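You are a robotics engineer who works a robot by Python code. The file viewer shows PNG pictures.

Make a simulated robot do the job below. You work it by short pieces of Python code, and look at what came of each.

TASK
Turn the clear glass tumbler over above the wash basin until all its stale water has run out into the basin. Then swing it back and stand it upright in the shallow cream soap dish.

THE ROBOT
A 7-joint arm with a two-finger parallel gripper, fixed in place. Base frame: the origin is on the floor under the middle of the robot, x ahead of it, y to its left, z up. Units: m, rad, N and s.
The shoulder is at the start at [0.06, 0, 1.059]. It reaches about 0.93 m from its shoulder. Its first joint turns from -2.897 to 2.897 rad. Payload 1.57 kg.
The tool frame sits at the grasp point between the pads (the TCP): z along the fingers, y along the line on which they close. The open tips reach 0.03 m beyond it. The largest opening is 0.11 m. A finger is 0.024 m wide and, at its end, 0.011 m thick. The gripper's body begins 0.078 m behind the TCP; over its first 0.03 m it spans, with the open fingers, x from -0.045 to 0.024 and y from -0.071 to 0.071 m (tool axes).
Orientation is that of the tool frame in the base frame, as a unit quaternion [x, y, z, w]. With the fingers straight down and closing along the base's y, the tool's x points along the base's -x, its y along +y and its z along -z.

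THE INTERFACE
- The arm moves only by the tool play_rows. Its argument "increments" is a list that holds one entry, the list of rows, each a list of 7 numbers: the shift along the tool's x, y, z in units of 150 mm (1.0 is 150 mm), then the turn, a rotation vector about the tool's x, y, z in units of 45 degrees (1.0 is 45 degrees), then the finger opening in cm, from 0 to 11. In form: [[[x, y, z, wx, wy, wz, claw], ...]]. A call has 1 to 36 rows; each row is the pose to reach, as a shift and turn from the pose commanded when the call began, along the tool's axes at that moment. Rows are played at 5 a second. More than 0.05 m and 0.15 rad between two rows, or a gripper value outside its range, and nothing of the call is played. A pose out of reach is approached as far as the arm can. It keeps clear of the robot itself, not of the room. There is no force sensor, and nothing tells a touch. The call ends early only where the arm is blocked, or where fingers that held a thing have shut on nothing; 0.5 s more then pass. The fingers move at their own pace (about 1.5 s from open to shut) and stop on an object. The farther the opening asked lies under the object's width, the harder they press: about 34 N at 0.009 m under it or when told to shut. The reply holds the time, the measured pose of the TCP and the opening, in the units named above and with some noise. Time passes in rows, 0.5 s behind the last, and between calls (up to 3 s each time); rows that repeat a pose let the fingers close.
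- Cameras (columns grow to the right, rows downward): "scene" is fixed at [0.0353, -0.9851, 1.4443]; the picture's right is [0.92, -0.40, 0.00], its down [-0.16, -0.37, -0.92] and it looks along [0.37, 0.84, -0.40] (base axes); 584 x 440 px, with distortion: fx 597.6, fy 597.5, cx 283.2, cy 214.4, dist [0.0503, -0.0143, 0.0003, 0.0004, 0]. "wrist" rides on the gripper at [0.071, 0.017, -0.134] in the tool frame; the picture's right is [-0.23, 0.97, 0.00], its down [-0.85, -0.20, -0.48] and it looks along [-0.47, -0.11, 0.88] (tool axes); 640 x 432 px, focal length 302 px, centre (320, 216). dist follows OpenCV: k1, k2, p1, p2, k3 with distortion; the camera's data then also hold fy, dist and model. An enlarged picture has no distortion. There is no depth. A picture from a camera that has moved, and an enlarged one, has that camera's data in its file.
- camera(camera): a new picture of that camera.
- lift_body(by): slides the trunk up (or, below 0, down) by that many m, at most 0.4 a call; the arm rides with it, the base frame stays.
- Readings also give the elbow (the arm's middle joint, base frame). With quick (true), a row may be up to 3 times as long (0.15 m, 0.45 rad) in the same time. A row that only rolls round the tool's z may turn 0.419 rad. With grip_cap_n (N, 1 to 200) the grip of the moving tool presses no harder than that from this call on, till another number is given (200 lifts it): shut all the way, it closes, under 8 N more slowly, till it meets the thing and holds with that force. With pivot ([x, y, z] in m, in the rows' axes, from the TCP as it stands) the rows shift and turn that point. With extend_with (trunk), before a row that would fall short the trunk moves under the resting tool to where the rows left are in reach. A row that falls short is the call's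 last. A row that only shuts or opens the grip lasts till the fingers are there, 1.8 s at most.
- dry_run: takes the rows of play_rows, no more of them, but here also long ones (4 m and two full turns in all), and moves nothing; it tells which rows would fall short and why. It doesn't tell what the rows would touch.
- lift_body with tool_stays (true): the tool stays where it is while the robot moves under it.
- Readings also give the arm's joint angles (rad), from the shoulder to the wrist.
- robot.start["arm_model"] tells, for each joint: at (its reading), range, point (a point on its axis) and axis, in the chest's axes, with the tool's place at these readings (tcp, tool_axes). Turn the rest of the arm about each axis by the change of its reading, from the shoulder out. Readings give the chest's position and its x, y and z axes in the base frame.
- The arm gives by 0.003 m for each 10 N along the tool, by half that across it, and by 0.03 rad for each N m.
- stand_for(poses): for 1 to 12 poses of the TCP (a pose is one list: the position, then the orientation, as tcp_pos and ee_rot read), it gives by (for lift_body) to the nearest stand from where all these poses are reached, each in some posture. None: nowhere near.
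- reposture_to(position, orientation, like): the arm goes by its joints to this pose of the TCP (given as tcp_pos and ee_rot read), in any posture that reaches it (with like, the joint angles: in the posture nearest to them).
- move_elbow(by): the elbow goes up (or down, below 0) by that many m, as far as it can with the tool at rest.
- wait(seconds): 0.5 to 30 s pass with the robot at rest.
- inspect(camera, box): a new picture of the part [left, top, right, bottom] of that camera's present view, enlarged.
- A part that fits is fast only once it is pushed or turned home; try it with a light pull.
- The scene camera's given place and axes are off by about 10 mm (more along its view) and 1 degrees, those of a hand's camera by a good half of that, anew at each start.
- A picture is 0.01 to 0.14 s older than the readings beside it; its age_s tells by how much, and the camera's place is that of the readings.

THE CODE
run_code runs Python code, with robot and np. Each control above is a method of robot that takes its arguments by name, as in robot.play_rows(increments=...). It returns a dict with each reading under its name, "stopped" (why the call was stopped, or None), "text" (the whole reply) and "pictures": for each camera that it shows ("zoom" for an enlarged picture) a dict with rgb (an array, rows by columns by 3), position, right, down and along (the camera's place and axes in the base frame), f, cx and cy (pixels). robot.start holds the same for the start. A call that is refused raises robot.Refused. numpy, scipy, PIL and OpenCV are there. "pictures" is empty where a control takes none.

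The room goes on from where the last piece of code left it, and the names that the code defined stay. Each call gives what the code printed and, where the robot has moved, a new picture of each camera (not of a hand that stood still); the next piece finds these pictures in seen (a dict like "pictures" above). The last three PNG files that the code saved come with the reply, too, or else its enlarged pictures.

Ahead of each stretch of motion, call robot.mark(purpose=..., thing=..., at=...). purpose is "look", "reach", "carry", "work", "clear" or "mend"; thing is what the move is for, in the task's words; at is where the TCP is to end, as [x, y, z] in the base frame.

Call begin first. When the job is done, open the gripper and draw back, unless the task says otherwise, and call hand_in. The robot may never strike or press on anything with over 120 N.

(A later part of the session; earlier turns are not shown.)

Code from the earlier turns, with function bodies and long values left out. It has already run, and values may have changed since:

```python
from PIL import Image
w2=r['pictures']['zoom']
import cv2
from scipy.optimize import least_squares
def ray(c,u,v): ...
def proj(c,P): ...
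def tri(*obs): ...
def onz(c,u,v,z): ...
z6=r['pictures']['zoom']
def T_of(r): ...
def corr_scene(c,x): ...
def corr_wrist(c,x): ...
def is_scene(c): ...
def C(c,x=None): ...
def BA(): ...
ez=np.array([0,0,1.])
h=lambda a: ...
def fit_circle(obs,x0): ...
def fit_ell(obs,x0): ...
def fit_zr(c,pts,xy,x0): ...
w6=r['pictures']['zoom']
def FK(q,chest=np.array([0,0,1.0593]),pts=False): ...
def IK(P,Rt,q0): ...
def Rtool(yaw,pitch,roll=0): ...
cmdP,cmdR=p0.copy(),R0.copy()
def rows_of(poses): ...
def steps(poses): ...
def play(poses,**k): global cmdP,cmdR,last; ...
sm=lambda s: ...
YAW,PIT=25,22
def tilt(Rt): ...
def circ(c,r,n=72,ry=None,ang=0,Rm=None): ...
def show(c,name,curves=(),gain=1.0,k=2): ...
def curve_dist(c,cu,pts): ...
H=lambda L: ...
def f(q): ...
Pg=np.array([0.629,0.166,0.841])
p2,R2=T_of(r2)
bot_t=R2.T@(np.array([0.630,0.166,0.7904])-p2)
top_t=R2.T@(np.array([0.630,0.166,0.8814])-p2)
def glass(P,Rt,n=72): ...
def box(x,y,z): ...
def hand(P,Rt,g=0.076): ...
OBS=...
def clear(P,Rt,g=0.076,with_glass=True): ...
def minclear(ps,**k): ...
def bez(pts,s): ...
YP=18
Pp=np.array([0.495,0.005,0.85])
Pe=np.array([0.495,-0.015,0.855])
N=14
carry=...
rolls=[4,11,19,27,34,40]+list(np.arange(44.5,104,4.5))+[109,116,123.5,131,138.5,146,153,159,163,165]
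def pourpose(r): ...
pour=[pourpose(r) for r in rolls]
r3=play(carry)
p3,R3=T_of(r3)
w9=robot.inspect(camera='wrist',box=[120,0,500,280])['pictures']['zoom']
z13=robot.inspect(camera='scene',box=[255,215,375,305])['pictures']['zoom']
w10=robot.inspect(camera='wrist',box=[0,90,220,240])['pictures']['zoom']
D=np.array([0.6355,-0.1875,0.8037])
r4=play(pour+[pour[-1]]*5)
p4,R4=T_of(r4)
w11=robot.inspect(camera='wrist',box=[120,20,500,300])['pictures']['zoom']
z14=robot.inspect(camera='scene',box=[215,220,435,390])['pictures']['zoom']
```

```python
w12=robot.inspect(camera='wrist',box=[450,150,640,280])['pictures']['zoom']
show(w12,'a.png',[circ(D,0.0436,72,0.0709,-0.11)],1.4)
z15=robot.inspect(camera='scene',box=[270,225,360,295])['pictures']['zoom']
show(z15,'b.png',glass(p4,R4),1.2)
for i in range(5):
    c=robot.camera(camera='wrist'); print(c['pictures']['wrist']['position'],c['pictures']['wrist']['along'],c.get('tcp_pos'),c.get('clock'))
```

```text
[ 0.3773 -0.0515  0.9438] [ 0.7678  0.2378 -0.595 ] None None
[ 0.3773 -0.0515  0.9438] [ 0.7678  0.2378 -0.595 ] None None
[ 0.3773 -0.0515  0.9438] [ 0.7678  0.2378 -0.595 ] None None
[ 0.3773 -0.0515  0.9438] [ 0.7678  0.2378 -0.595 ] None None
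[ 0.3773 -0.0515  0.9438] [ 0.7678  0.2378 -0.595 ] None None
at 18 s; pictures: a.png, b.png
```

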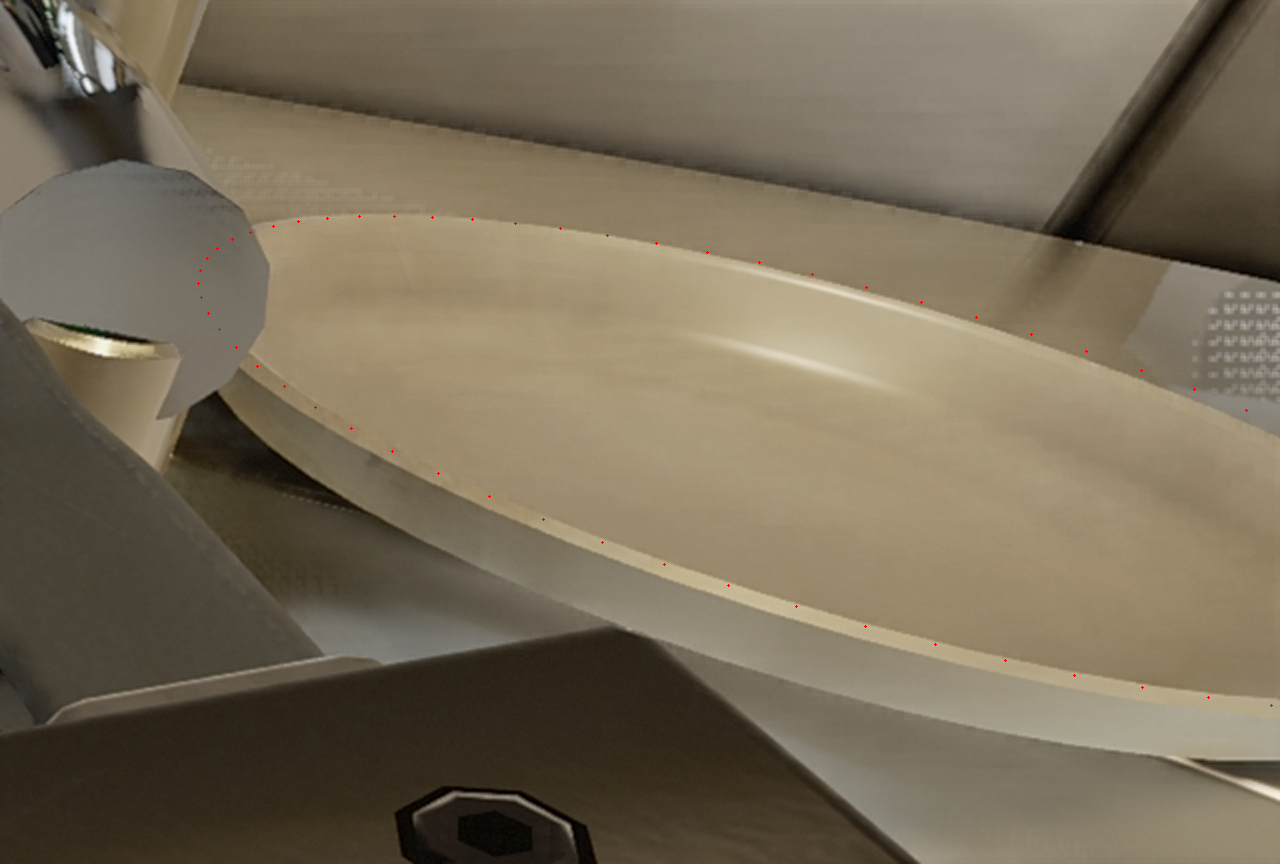

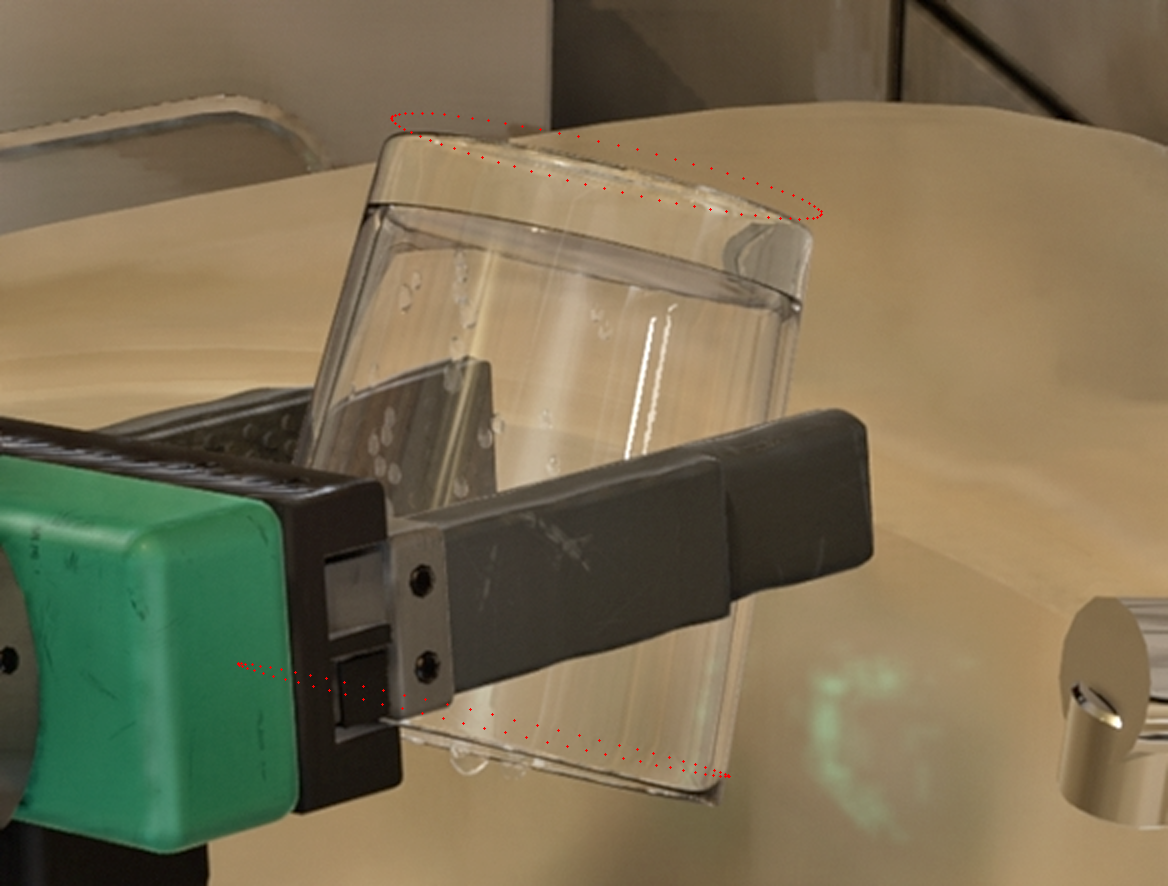

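```python
for y in (-10,-5,0,5,10):
    print(y,minclear([([0.6355,-0.1875,0.843],Rtool(y,PIT))]),minclear([([0.6355,-0.1875,0.843],Rtool(y,PIT))],g=0.095))
YD=2
Rd=Rtool(YD,PIT)
Ph=np.array([D[0],D[1],0.823])-Rd@bot_t-np.array([0.001,0,0]);print(Ph,Rd@bot_t)
from scipy.interpolate import PchipInterpolator as PC
N=34
tk=[0,8,16,22,27,34]
fx=PC(tk,[0.495,0.490,0.483,0.500,0.565,Ph[0]]);fy=PC(tk,[-0.015,-0.027,-0.085,-0.160,-0.188,Ph[1]]);fz=PC(tk,[0.855,0.860,0.872,0.878,0.879,Ph[2]])
fx=PC([0,8,16,22,27,32,34],[0.495,0.490,0.483,0.500,0.565,Ph[0]-0.008,Ph[0]])
v=np.array([3,6]+[8.2]*18+[5.4,3]);rr=165-np.cumsum(v)*165/v.sum();rr=np.concatenate([rr,np.zeros(N-len(rr))])
back=[(np.array([fx(i),fy(i),fz(i)],float),Rtool(YP+(YD-YP)*sm(min(1,i/18)),8+(PIT-8)*sm(min(1,i/16)),rr[i-1]),0) for i in range(1,N+1)]
print(steps(back),minclear(back))
q=np.array(r4['joint angles'])
for P,Rt,g in back[2::3]:
    q,e=IK(P,Rt,q);print(P,round(tilt(Rt)),q,round(e,3),FK(q,pts=True)[2][5],round(clear(P,Rt)['spout'],3))
print(robot.dry_run(increments=[rows_of(back)])['text'])
```

```text
-10 {'spout': 0.004, 'lever': 0.024, 'tap': 0.025, 'disp': 0.024, 'nozzle': 0.074} {'spout': 0.003, 'lever': 0.015, 'tap': 0.016, 'disp': 0.015, 'nozzle': 0.074}
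-5 {'spout': 0.012, 'lever': 0.028, 'tap': 0.025, 'disp': 0.024, 'nozzle': 0.072} {'spout': 0.01, 'lever': 0.02, 'tap': 0.015, 'disp': 0.015, 'nozzle': 0.072}
0 {'spout': 0.019, 'lever': 0.032, 'tap': 0.022, 'disp': 0.025, 'nozzle': 0.067} {'spout': 0.017, 'lever': 0.023, 'tap': 0.013, 'disp': 0.015, 'nozzle': 0.067}
5 {'spout': 0.027, 'lever': 0.035, 'tap': 0.021, 'disp': 0.025, 'nozzle': 0.062} {'spout': 0.017, 'lever': 0.026, 'tap': 0.012, 'disp': 0.015, 'nozzle': 0.062}
10 {'spout': 0.027, 'lever': 0.037, 'tap': 0.02, 'disp': 0.024, 'nozzle': 0.058} {'spout': 0.018, 'lever': 0.029, 'tap': 0.013, 'disp': 0.015, 'nozzle': 0.058}
[ 0.6337 -0.1889  0.8743] [ 0.0008  0.0014 -0.0513]
(np.float64(0.016387624510566037), 0.14311699866353483) {'spout': 0.024, 'lever': 0.029, 'tap': 0.024, 'disp': 0.023, 'nozzle': 0.042}
[ 0.4933 -0.017   0.8562] 135 [ 0.7544  0.2576  1.143   1.8384 -1.4399 -0.531   0.9903] 0.0 [ 0.2638 -0.0864  0.8954] 0.033
[ 0.4914 -0.0223  0.8583] 114 [ 0.7302  0.1095  1.1795  1.8916 -1.3355 -0.5927  0.6797] 0.0 [ 0.261  -0.0791  0.9106] 0.033
[ 0.4891 -0.0304  0.8611] 92 [ 0.6848 -0.0441  1.1643  1.9835 -1.1746 -0.6634  0.4323] 0.0 [ 0.2595 -0.0709  0.9293] 0.03
[ 0.4858 -0.0492  0.8657] 68 [ 0.6669 -0.1804  1.1241  2.0649 -0.9971 -0.6712  0.2054] 0.0 [ 0.2585 -0.0737  0.948 ] 0.032
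[ 0.4832 -0.0757  0.8707] 46 [ 0.7005 -0.2895  1.1315  2.077  -0.8938 -0.6147 -0.0974] 0.0 [ 0.258  -0.0882  0.9611] 0.03
[ 0.4853 -0.1093  0.8745] 23 [ 0.794  -0.3483  1.2054  1.989  -0.9016 -0.5126 -0.5099] 0.0 [ 0.2601 -0.1172  0.9655] 0.024
[ 0.4954 -0.1504  0.8775] 3 [ 0.8818 -0.331   1.2635  1.8335 -0.9243 -0.3981 -0.8764] 0.0 [ 0.2703 -0.1583  0.9685] 0.029
[ 0.5203 -0.1752  0.8786] 0 [ 0.8654 -0.2415  1.2481  1.7006 -0.8953 -0.3738 -0.8686] 0.0 [ 0.2951 -0.1831  0.9696] 0.025
[ 0.565 -0.188  0.879] 0 [ 0.7756 -0.1179  1.2022  1.5528 -0.8123 -0.3881 -0.755 ] 0.0 [ 0.3398 -0.1959  0.97  ] 0.03
[ 0.6063 -0.1886  0.878 ] 0 [ 0.6861 -0.0141  1.1589  1.4376 -0.7279 -0.4027 -0.6539] 0.0 [ 0.3811 -0.1965  0.969 ] 0.034
[ 0.6306 -0.1889  0.8754] 0 [ 0.6406  0.0566  1.1325  1.3638 -0.6826 -0.4049 -0.6014] 0.0 [ 0.4055 -0.1967  0.9664] 0.037
every row is in reach
at 18 s; pictures: scene, wrist
```

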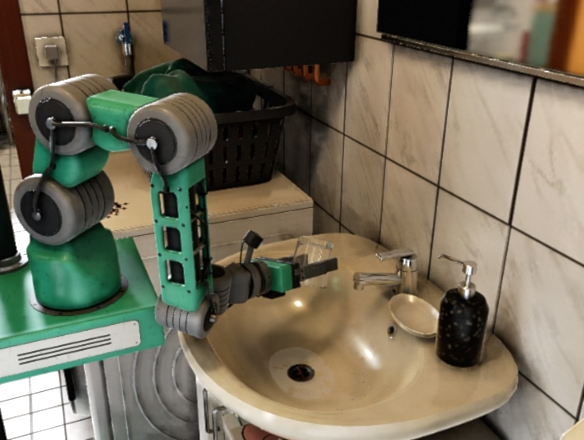

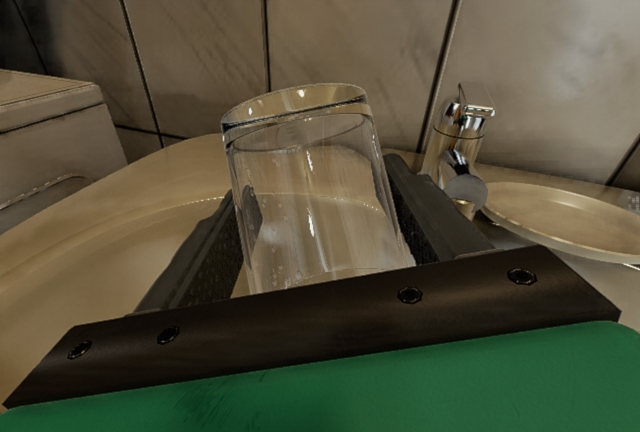

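```python
sp=tri((C(w11),*h((1121,533))),(C(z14),*h((748,302))),(C(w2),298,95));print('spout end',sp)
YD=5;Rd=Rtool(YD,PIT)
Ph=np.array([D[0],D[1],0.823])-Rd@bot_t-np.array([0.0005,0,0])
fy=PC(tk,[-0.015,-0.027,-0.085,-0.163,-0.191,Ph[1]]);fz=PC(tk,[0.855,0.860,0.872,0.878,0.879,Ph[2]])
fx=PC([0,8,16,22,27,32,34],[0.495,0.488,0.478,0.497,0.563,Ph[0]-0.008,Ph[0]])
back=[(np.array([fx(i),fy(i),fz(i)],float),Rtool(YP+(YD-YP)*sm(min(1,i/16)),8+(PIT-8)*sm(min(1,i/14)),rr[i-1]),0) for i in range(1,N+1)]
mc=minclear(back);t=robot.dry_run(increments=[rows_of(back)])['text'];print(steps(back),mc,t)
assert sp[0][0]>0.55 and min(mc.values())>0.018 and 'every row' in t
robot.mark(purpose='carry',thing='clear glass tumbler to the shallow cream soap dish',at=[0.635,-0.188,0.843])
r5=play(back)
p5,R5=T_of(r5)
w13=robot.inspect(camera='wrist',box=[120,0,470,236])['pictures']['zoom']
z16=robot.inspect(camera='scene',box=[350,245,480,345])['pictures']['zoom']
cv=glass(p5,R5)+[circ(D,0.0436,72,0.0709,-0.11)]
show(w13,'a.png',cv,1.4);show(z16,'b.png',cv,1.3)
```

```text
spout end (array([ 0.5605, -0.0914,  0.8456]), [0.001300611092382293, 0.0009749305059673912, 0.0018238874585591132])
(np.float64(0.016494096369991718), 0.1431169986635353) {'spout': 0.029, 'lever': 0.029, 'tap': 0.023, 'disp': 0.023, 'nozzle': 0.041} every row is in reach
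clock: 25.6
tcp_pos: [0.634, -0.1895, 0.8734]
ee_rot: [-0.035, 0.828, 0.025, 0.559]
grip_width: 0.075
joint angles: [0.663, 0.059, 1.176, 1.286, -0.735, -0.34, -0.627]
elbow: [0.1942, -0.1048, 1.2276]
joints allow a turn about the tool's z of: [3.665, -2.443]
trunk travel left (down, up): [-0.462, 0.128]
chest position: [-0.0004, 0.0009, 1.0554]
chest axes: [[1.0, 0.0, -0.0001], [0.0, 1.0, 0.0], [0.0001, 0.0, 1.0]]
err [-0.0002 -0.0006 -0.0009] [ 0.0023 -0.0007 -0.0012]
at 26 s; pictures: scene, wrist, a.png, b.png
```

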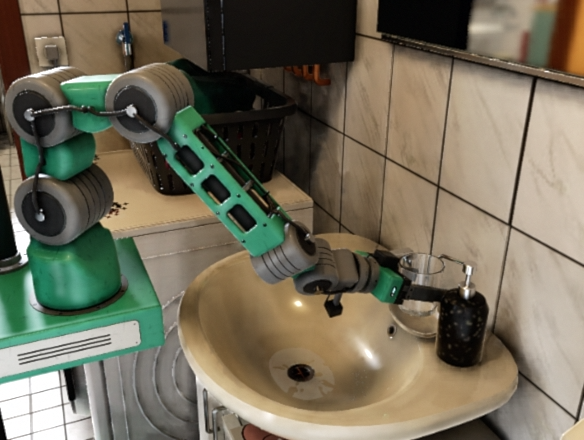

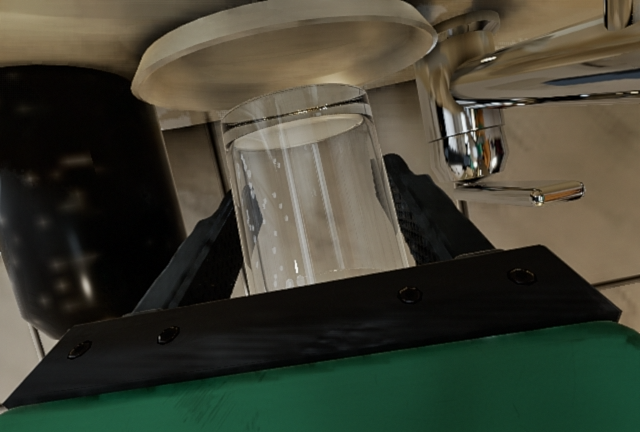

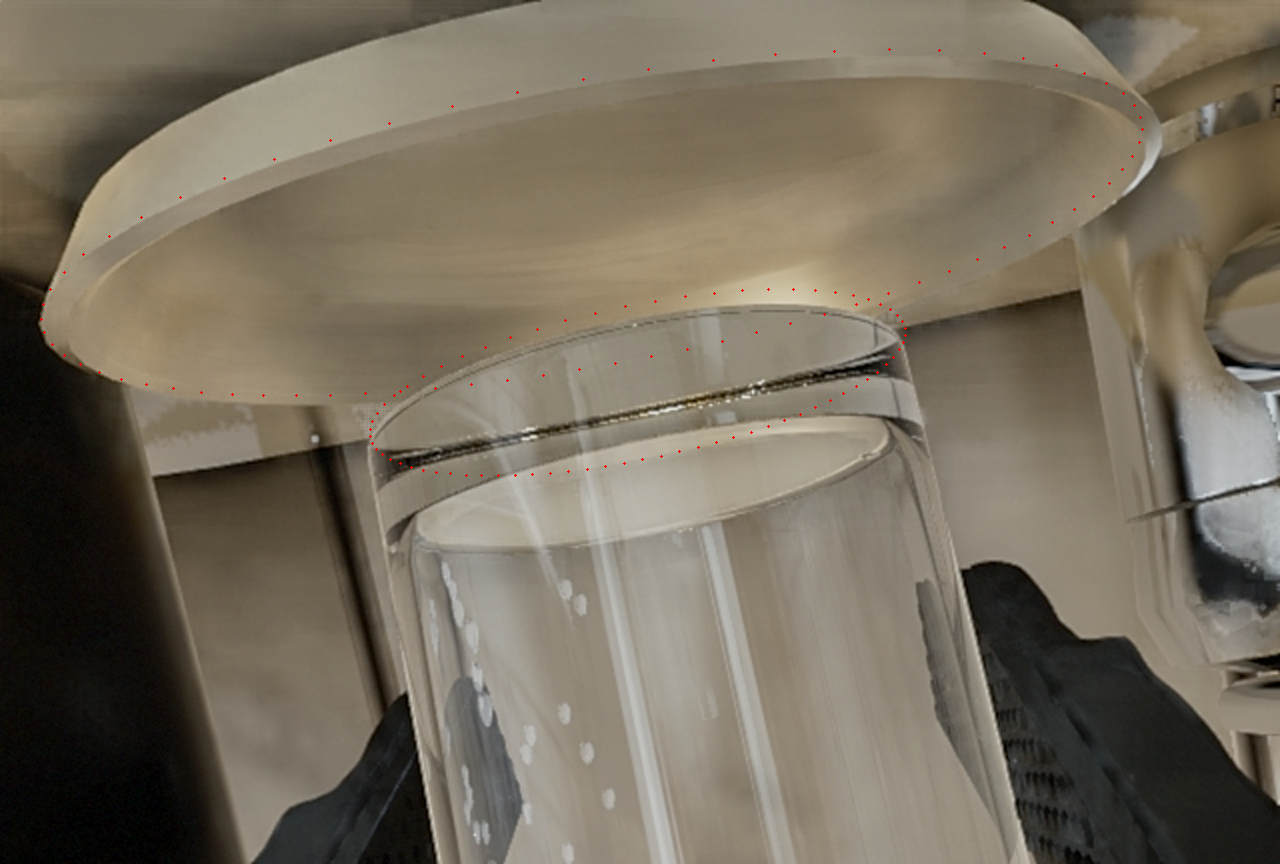

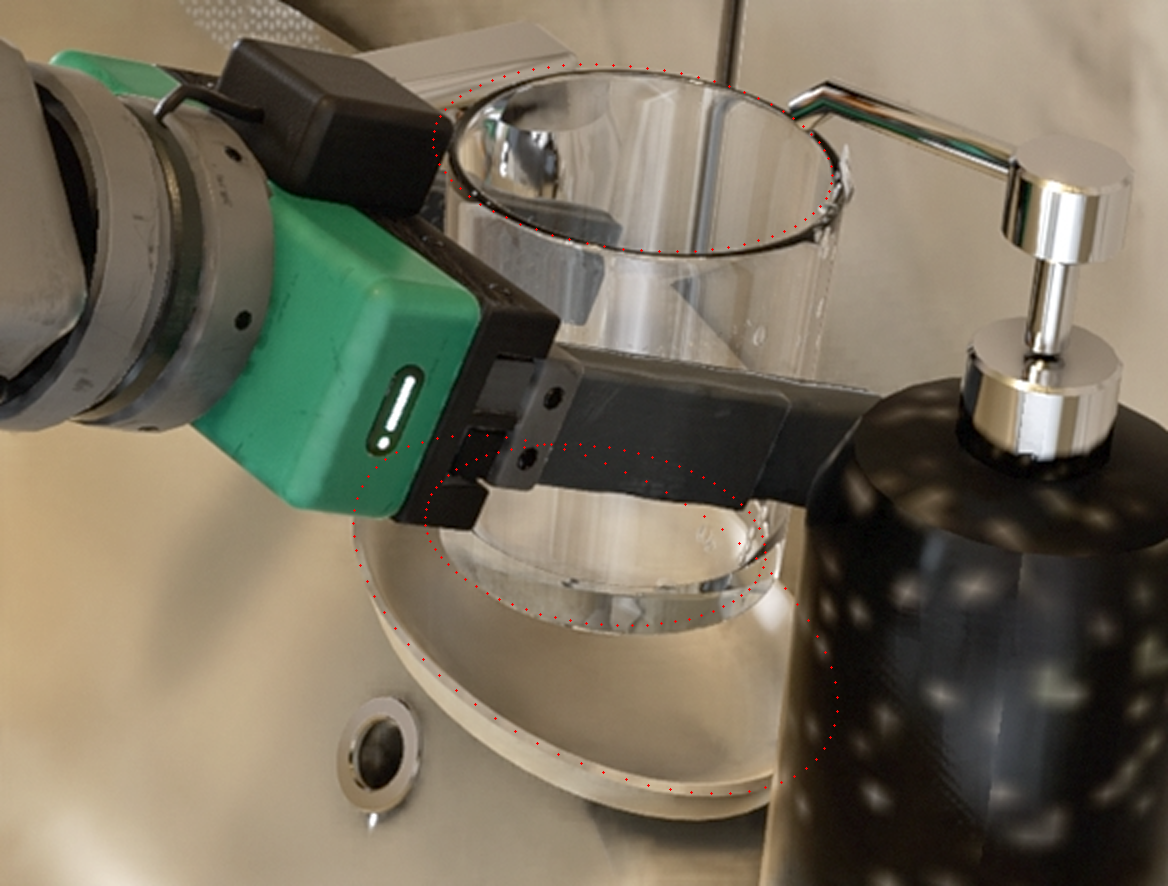

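```python
d_w13=H([(41,322),(58,292),(110,243),(200,193),(330,148),(450,114),(600,85),(760,63),(900,57),(1020,61),(1100,78),(1148,108),(1162,138),(1148,175),(1075,233),(960,282),(350,403),(270,403),(180,394),(100,375),(58,352)])
d_z6=H([(220,340),(232,293),(265,258),(320,235),(390,227),(460,234),(540,255),(620,293),(720,361),(795,438),(770,693),(690,704),(600,696),(500,660),(420,618),(340,557),(270,480),(235,410)])
g_w13=H([(370,440),(385,410),(440,377),(520,348),(635,320),(760,304),(840,307),(885,320),(903,340)])
g_z16=H([(440,535),(470,585),(540,620),(620,634),(700,627),(760,595),(780,555)])
t_z16=H([(446,150),(470,103),(530,77),(610,68),(700,80),(780,108),(843,180),(815,238),(750,255),(680,258),(600,248),(520,222),(465,187)])
def f(q):
    dish=circ(q[0:3],q[3],300,q[4],q[5]);bot=circ(q[6:9],q[9],200);top=circ(q[6:9]+np.array([q[10],q[11],0.091]),q[12],200)
    o=q[13:16]
    return np.concatenate([curve_dist(w13,dish,d_w13)*2,curve_dist(z6,dish+o,d_z6),curve_dist(w13,bot,g_w13)*2,curve_dist(z16,bot+o,g_z16),curve_dist(z16,top+o,t_z16),o*0.15,q[10:12]*0.3])*1000
s=least_squares(f,[*D,0.0436,0.0709,-0.11,*(p5+R5@bot_t),0.0354,0,0,0.0401,0,0,0],x_scale=0.001)
print('dish',s.x[:6],'bot',s.x[6:10],'lean',s.x[10:13],'off',s.x[13:]);print(np.round(s.fun,1));print('model bot',p5+R5@bot_t)
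fit5=s.x.copy()
w14=robot.inspect(camera='wrist',box=[100,0,260,108])['pictures']['zoom']
w15=robot.inspect(camera='wrist',box=[350,0,510,108])['pictures']['zoom']
show(w14,'a.png',[],1.5);show(w15,'b.png',[],1.5)
```

```text
dish [ 0.633  -0.1854  0.8061  0.044   0.0709 -0.1469] bot [ 0.6341 -0.1886  0.8235  0.0353] lean [0.0001 0.0003 0.0404] off [ 0.0015 -0.003  -0.0016]
[ 0.8  0.8  0.1  0.6  0.1  0.2  0.2  0.1  0.1  0.6  0.5  0.6  0.4  0.3
  0.8  0.2  0.4  0.3  0.3  0.4  0.1  0.1  0.5  0.3  0.1  0.1  0.   0.2
  0.1  0.2  0.2  0.2  0.1  0.3  0.1  0.1  0.3  0.3  0.6  0.8  0.9  0.6
  0.   0.4  0.2  0.3  0.3  0.3  0.3  0.7  0.5  0.2  0.1  0.6  0.6  0.2
  0.   0.3  0.5  0.2  0.   1.1  1.3  0.4  0.1  0.3  0.4  0.   0.2 -0.5
 -0.2  0.   0.1]
model bot [ 0.6348 -0.1879  0.8221]
at 26 s; pictures: a.png, b.png
```

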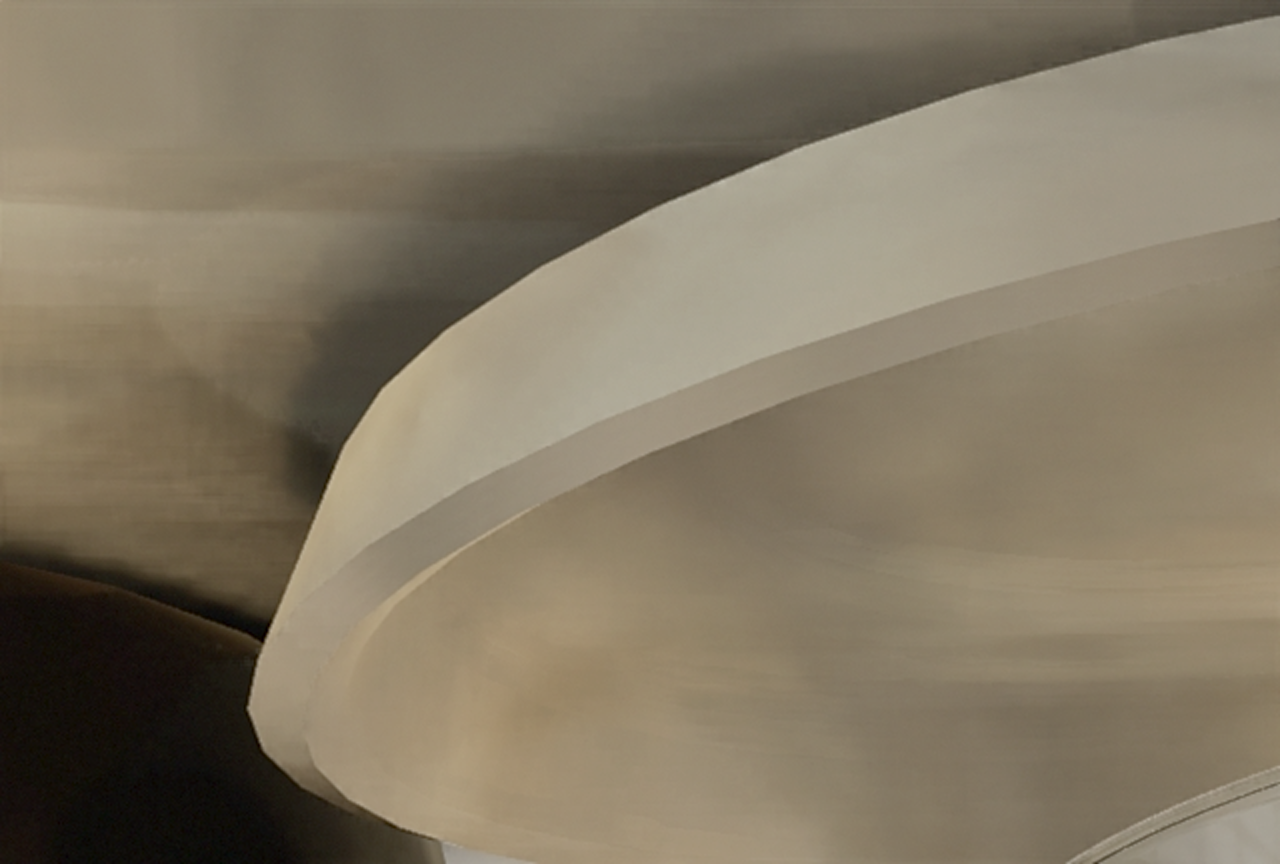

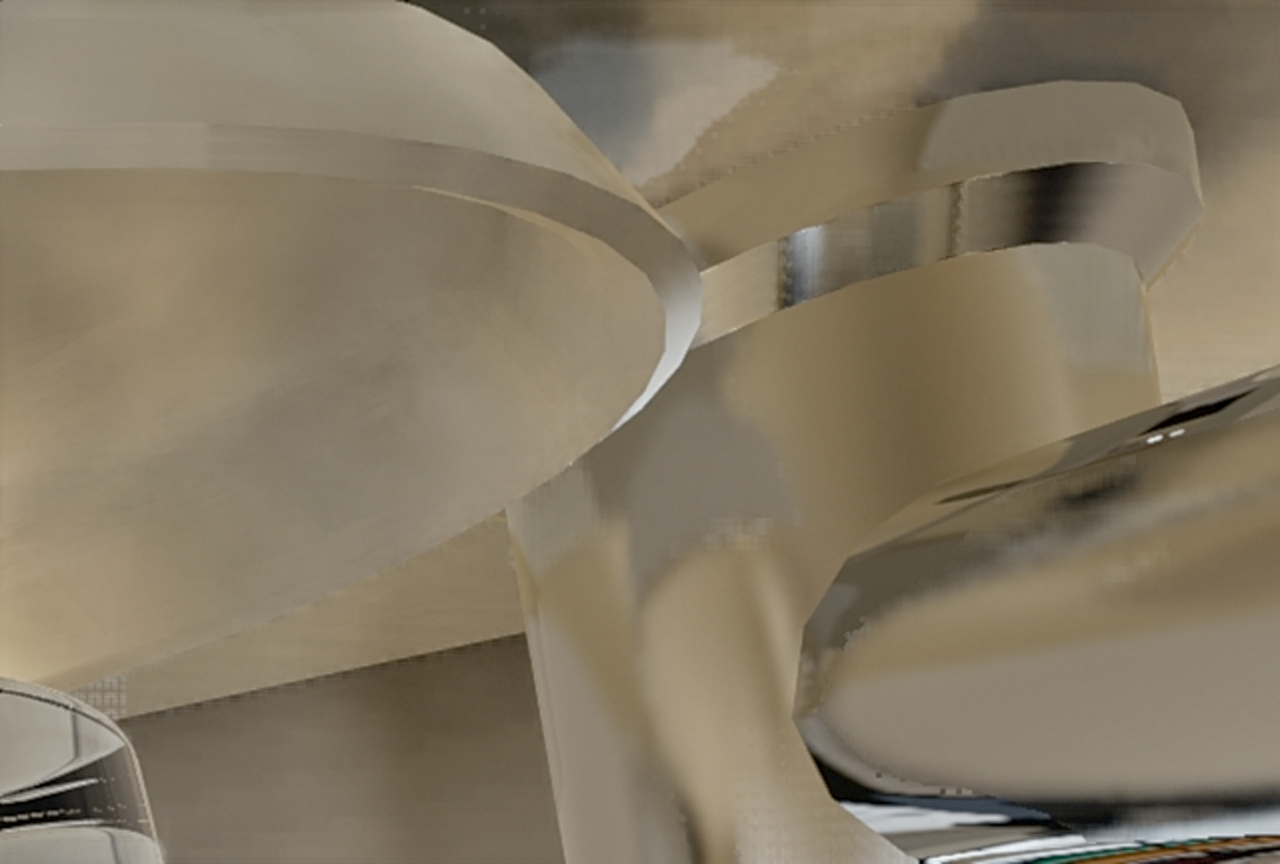

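```python
Dq=fit5[:6]
def ring(sc,dz,o=0): return circ(Dq[:3]+[0,0,dz],Dq[3]*sc,300,Dq[4]*sc,Dq[5])+o
r14=H([(345,445),(382,388),(445,330),(540,267),(660,205),(800,148),(970,90),(1150,42)]);r15=H([(405,2),(495,42)])
rz=H([(520,706),(600,730),(680,737),(740,728)])
s=least_squares(lambda q:np.concatenate([curve_dist(w14,ring(*q),r14),curve_dist(w15,ring(*q),r15),curve_dist(z6,ring(*q,fit5[13:]),rz)])*1000,[0.92,-0.008],x_scale=[.01,.001]);print(s.x,s.fun.round(1))
# deck height from the tap's foot and the dispenser's foot
tp=H([(660,205),(800,145),(945,98),(1060,80),(1135,83),(1180,102)])
print('tap foot',fit_circle([(w15,tp),(w6,H([(850,378),(900,376),(985,412),(1035,470),(1050,520)]))],[0.677,-0.092,0.787,0.027]))
show(w10,'a.png',[ring(1,0)[::4],ring(*s.x)[::4],ring(0.6,-0.018)[::4]],1.6)
show(z6,'b.png',[ring(0.95,0,fit5[13:])[::4]],1.0)
im=cv2.GaussianBlur(w12['rgb'],(0,0),1.0).astype(float).mean(2);im=np.clip((im-70)/70*255,0,255).astype('uint8');Image.fromarray(im).resize((1280,864)).save('c.png')
```

```text
[ 0.9144 -0.0101] [0.1 0.  0.  0.  0.  0.  0.  0.  0.2 0.1 0.1 0.  0.1 0.3]
tap foot (array([ 0.6724, -0.0905,  0.7896,  0.0243]), np.float64(0.0011899417050788355))
at 26 s; pictures: a.png, b.png, c.png
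```

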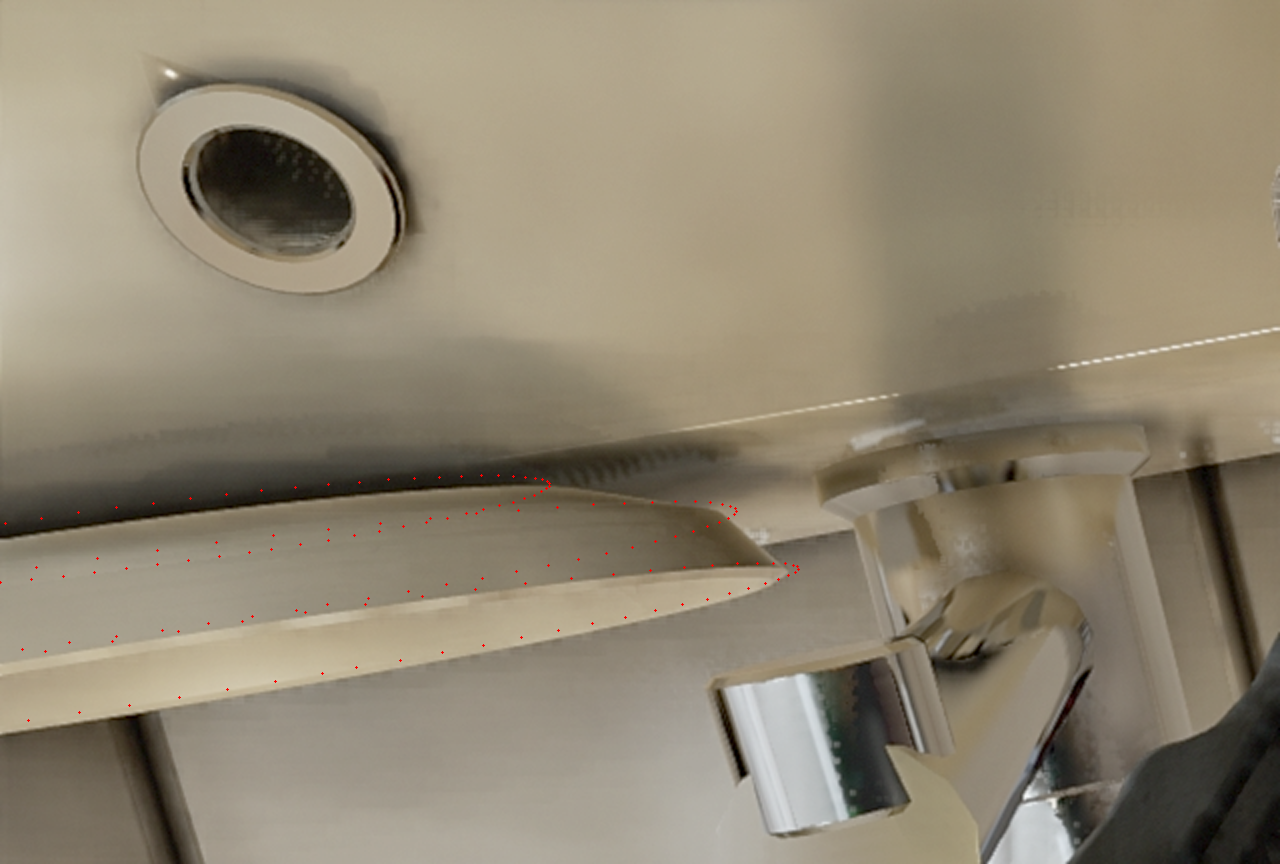

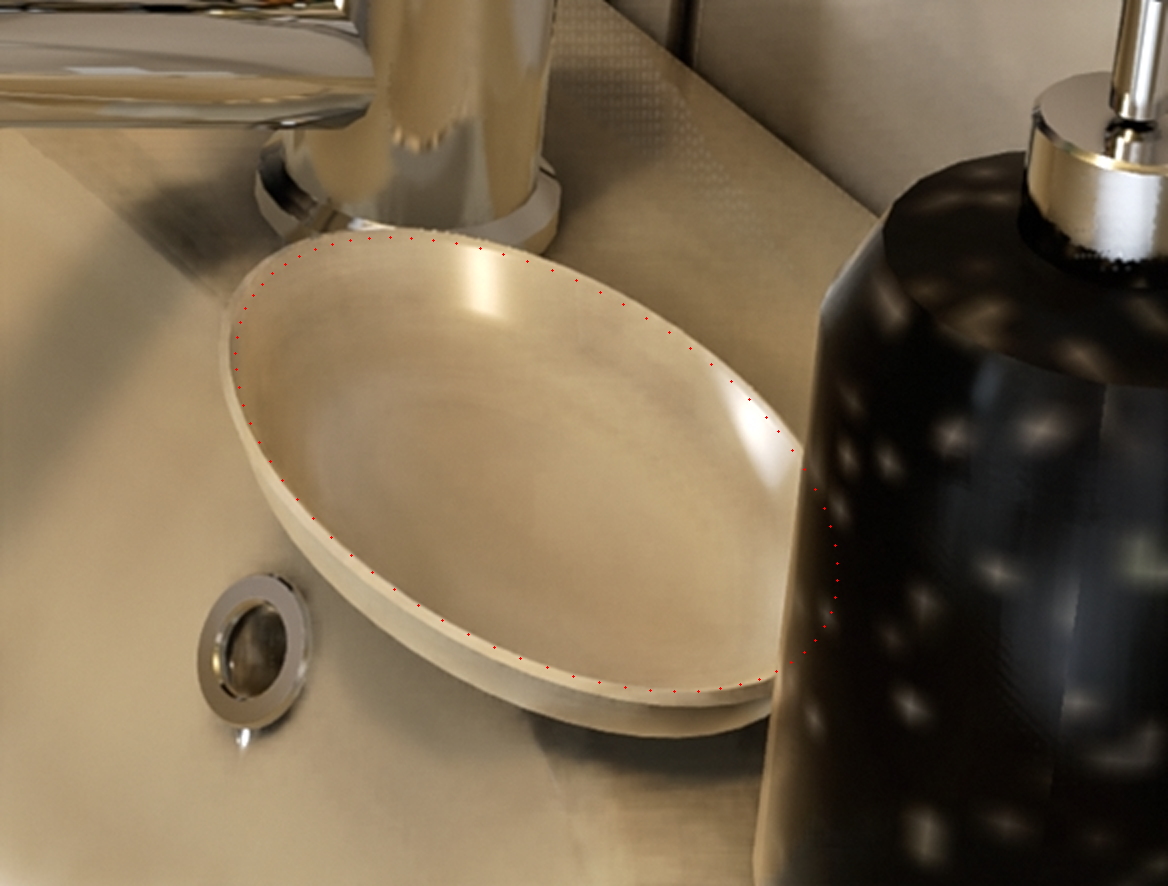

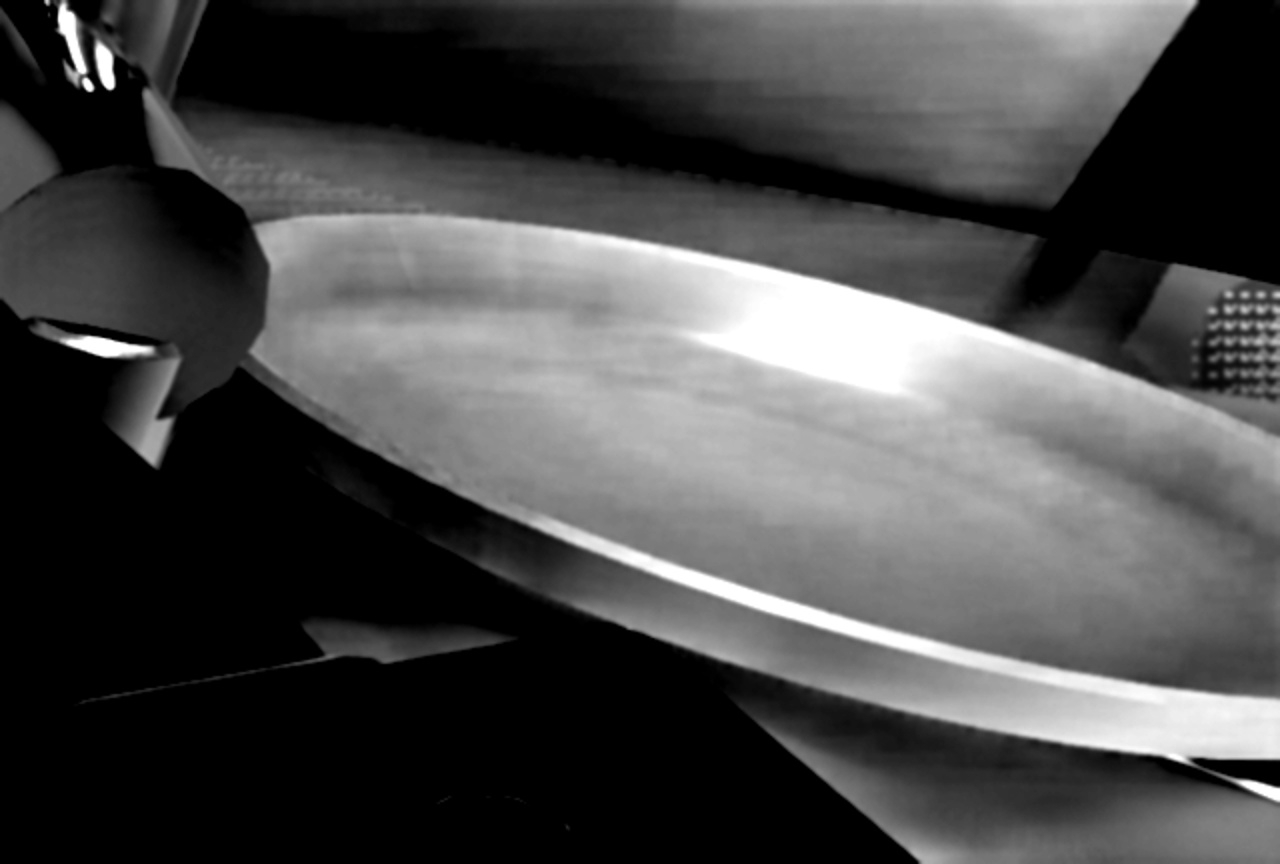

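```python
a=cmdP.copy();Pd=a+np.array([-0.0006,0.0025,-0.0285])
robot.mark(purpose='carry',thing='clear glass tumbler into the shallow cream soap dish',at=[float(v) for v in Pd])
fr=[0.08,0.26,0.48,0.68,0.83,0.92,0.975,1]
ps=[(np.array([*(a+(Pd-a)*min(1,s*1.8))[:2],(a+(Pd-a)*s)[2]]),Rd,0) for s in fr]
r6=play(ps)
p6,R6=T_of(r6)
w16=robot.inspect(camera='wrist',box=[120,0,470,236])['pictures']['zoom']
z17=robot.inspect(camera='scene',box=[350,245,480,345])['pictures']['zoom']
bot_t=R5.T@(fit5[6:9]-p5);top_t=R5.T@(fit5[6:9]+[0,0,0.091]-p5)
cv=glass(p6,R6)+[ring(1,0)[::4]]
show(w16,'a.png',cv,1.5);show(z17,'b.png',[c+fit5[13:] for c in cv],1.3)
```

```text
clock: 27.4
tcp_pos: [0.6343, -0.1856, 0.8478]
ee_rot: [-0.035, 0.828, 0.024, 0.559]
grip_width: 0.075
joint angles: [0.661, 0.134, 1.197, 1.241, -0.745, -0.38, -0.661]
elbow: [0.2035, -0.1147, 1.2119]
joints allow a turn about the tool's z of: [3.665, -2.443]
trunk travel left (down, up): [-0.462, 0.128]
chest position: [-0.0005, 0.0009, 1.0554]
chest axes: [[1.0, 0.0, 0.0], [0.0, 1.0, 0.0], [0.0, 0.0, 1.0]]
err [0.0007 0.0008 0.002 ] [ 0.0007 -0.0008 -0.0024]
at 27 s; pictures: scene, wrist, a.png, b.png
```

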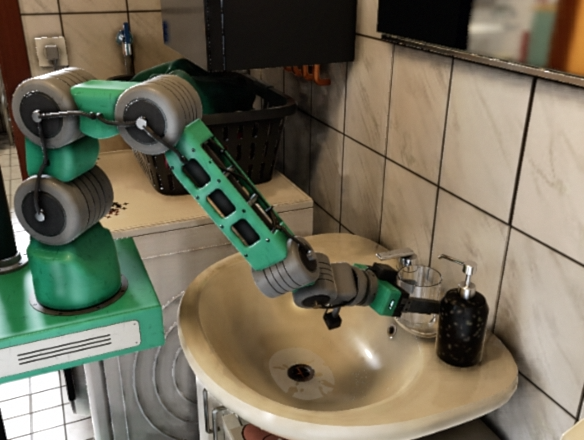

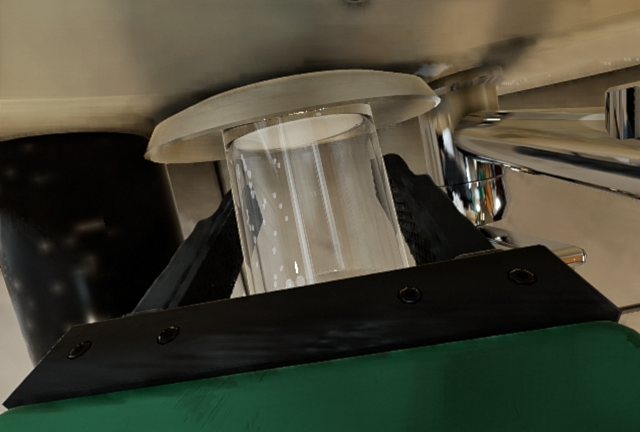

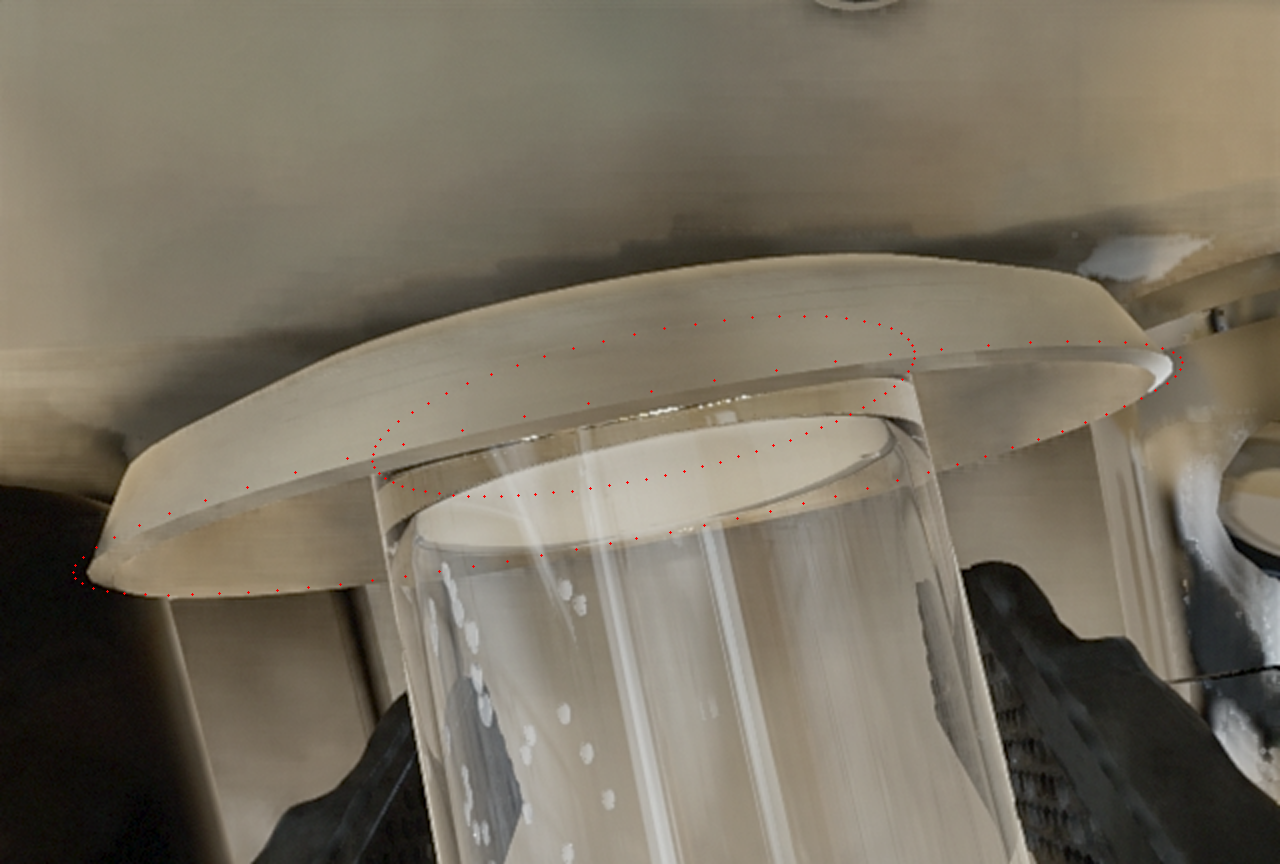

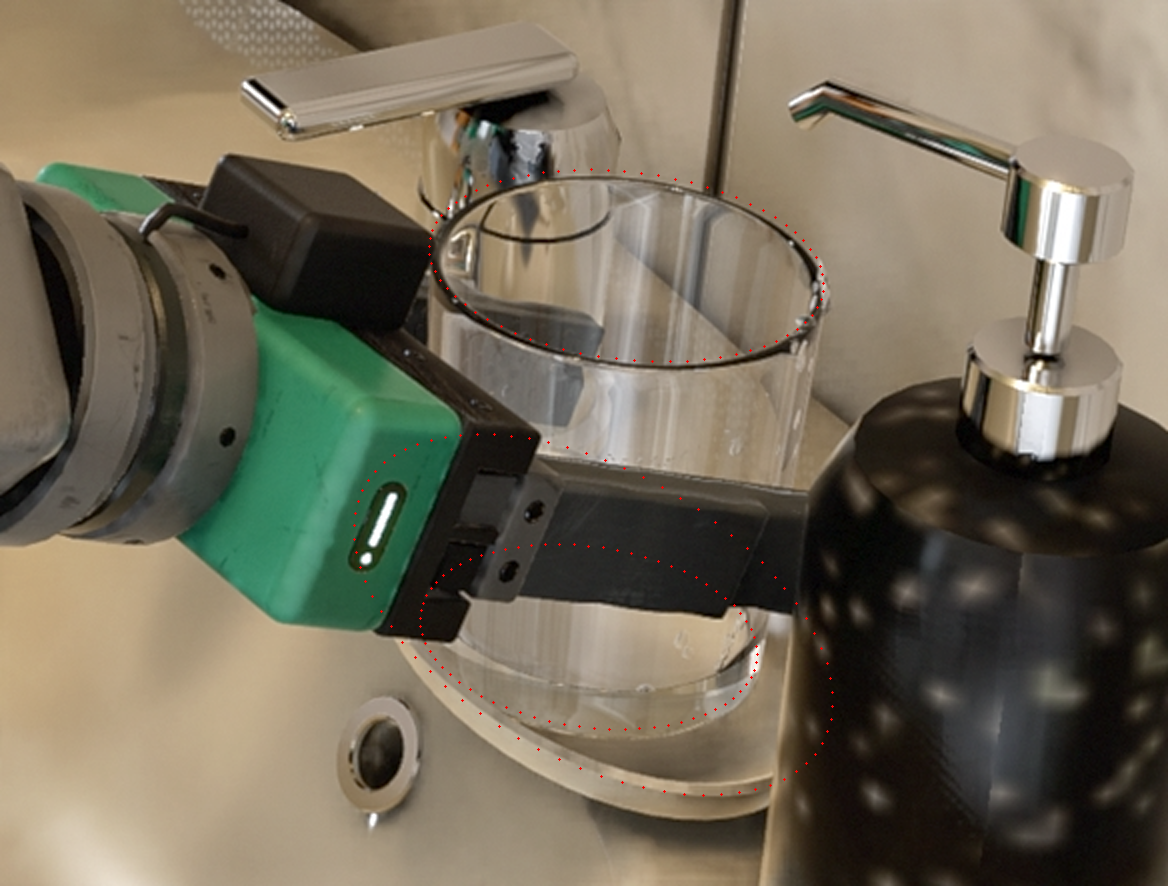

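```python
def shift(A,B,bx,m=70):
    g=lambda c:cv2.GaussianBlur(c['rgb'].astype('float32').mean(2),(0,0),0.8)
    a,b=g(A),g(B);x0,y0,x1,y1=[v//2 for v in bx]
    X0,Y0=max(0,x0-m),max(0,y0-m)
    r=cv2.matchTemplate(b[Y0:y1+m,X0:x1+m],a[y0:y1,x0:x1],cv2.TM_CCOEFF_NORMED)
    j,i=np.unravel_index(r.argmax(),r.shape)
    sp=lambda l,c,rr:0.5*(l-rr)/(l-2*c+rr)
    return np.array([X0+i+sp(*r[j,i-1:i+2])-x0,Y0+j+sp(*r[j-1:j+2,i])-y0,r.max()])
print('screws',shift(z16,z17,(500,375,580,480)),'led',shift(z16,z17,(355,355,435,465)))
Ps=p5+R5@np.array([0,-0.052,-0.06]);print('expected',np.diff(proj(C(z16),[Ps,Ps+(Pd-a)]),axis=0),'per mm z',np.diff(proj(C(z16),[Ps,Ps+[0,0,-.001]]),axis=0))
print('dish',shift(z16,z17,(600,765,755,830),6),'overflow',shift(z16,z17,(330,690,430,830),6))
print('glass in hand',shift(w13,w16,(430,560,640,840),6),'finger',shift(w13,w16,(965,545,1080,660),6))
for r in (r5,r6): print(FK(np.array(r['joint angles']),np.array(r['chest position']))[0])
```

```text
screws [-9.7673 56.7963  0.9226] led [-8.7668 58.2263  0.9897]
expected [[-11.043   59.8512]] per mm z [[-0.219  2.224]]
dish [3.8162 0.2049 0.9675] overflow [0.0102 0.0605 0.9922]
glass in hand [-0.0028  0.7735  0.9132] finger [ 0.1342 -0.0958  0.9914]
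[ 0.6334 -0.1866  0.8736]
[ 0.633  -0.1849  0.8459]
at 27 s; pictures: none, as the robot has not moved
```

```python
a=cmdP.copy();Pd=a+np.array([0,0,-0.0025])
robot.mark(purpose='carry',thing='clear glass tumbler into the shallow cream soap dish',at=[float(v) for v in Pd])
r7=play([((a+Pd)/2,Rd,0),(Pd,Rd,0)])
p7,R7=T_of(r7)
w17=robot.inspect(camera='wrist',box=[120,0,470,236])['pictures']['zoom']
z18=robot.inspect(camera='scene',box=[350,245,480,345])['pictures']['zoom']
print('screws',shift(z17,z18,(480,490,560,595)),'led',shift(z17,z18,(337,470,417,580)),'glass rim',shift(z17,z18,(700,190,840,375),10))
print('dish',shift(z17,z18,(480,745,760,830),6))
print('glass in hand',shift(w16,w17,(430,560,640,840),6),'dish in wrist',shift(w16,w17,(70,440,260,620),20),shift(w16,w17,(1050,260,1190,420),20))
print(FK(np.array(r7['joint angles']),np.array(r7['chest position']))[0])
show(w17,'a.png',[],1.5);show(z18,'b.png',[ring(1,0,fit5[13:])[::4]],1.3)
```

```text
clock: 27.9
tcp_pos: [0.6343, -0.1856, 0.8476]
ee_rot: [-0.034, 0.828, 0.023, 0.56]
grip_width: 0.075
joint angles: [0.661, 0.136, 1.197, 1.239, -0.747, -0.382, -0.663]
elbow: [0.2035, -0.1147, 1.2119]
joints allow a turn about the tool's z of: [3.665, -2.443]
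trunk travel left (down, up): [-0.462, 0.128]
chest position: [-0.0007, 0.001, 1.0555]
chest axes: [[1.0, 0.0, 0.0002], [0.0, 1.0, -0.0001], [-0.0002, 0.0001, 1.0]]
err [0.0007 0.0008 0.0043] [ 0.0002 -0.0025 -0.0052]
screws [-0.0769  0.3634  0.958 ] led [-0.1276  0.3291  0.9848] glass rim [-0.1954  0.2379  0.9872]
dish [ 0.139  -0.0303  0.9994]
glass in hand [ 0.0154 -0.0247  0.9995] dish in wrist [0.4388 0.4838 0.9964] [-0.0514  0.523   0.9878]
[ 0.6333 -0.1848  0.8464]
at 28 s; pictures: scene, wrist, a.png, b.png
```

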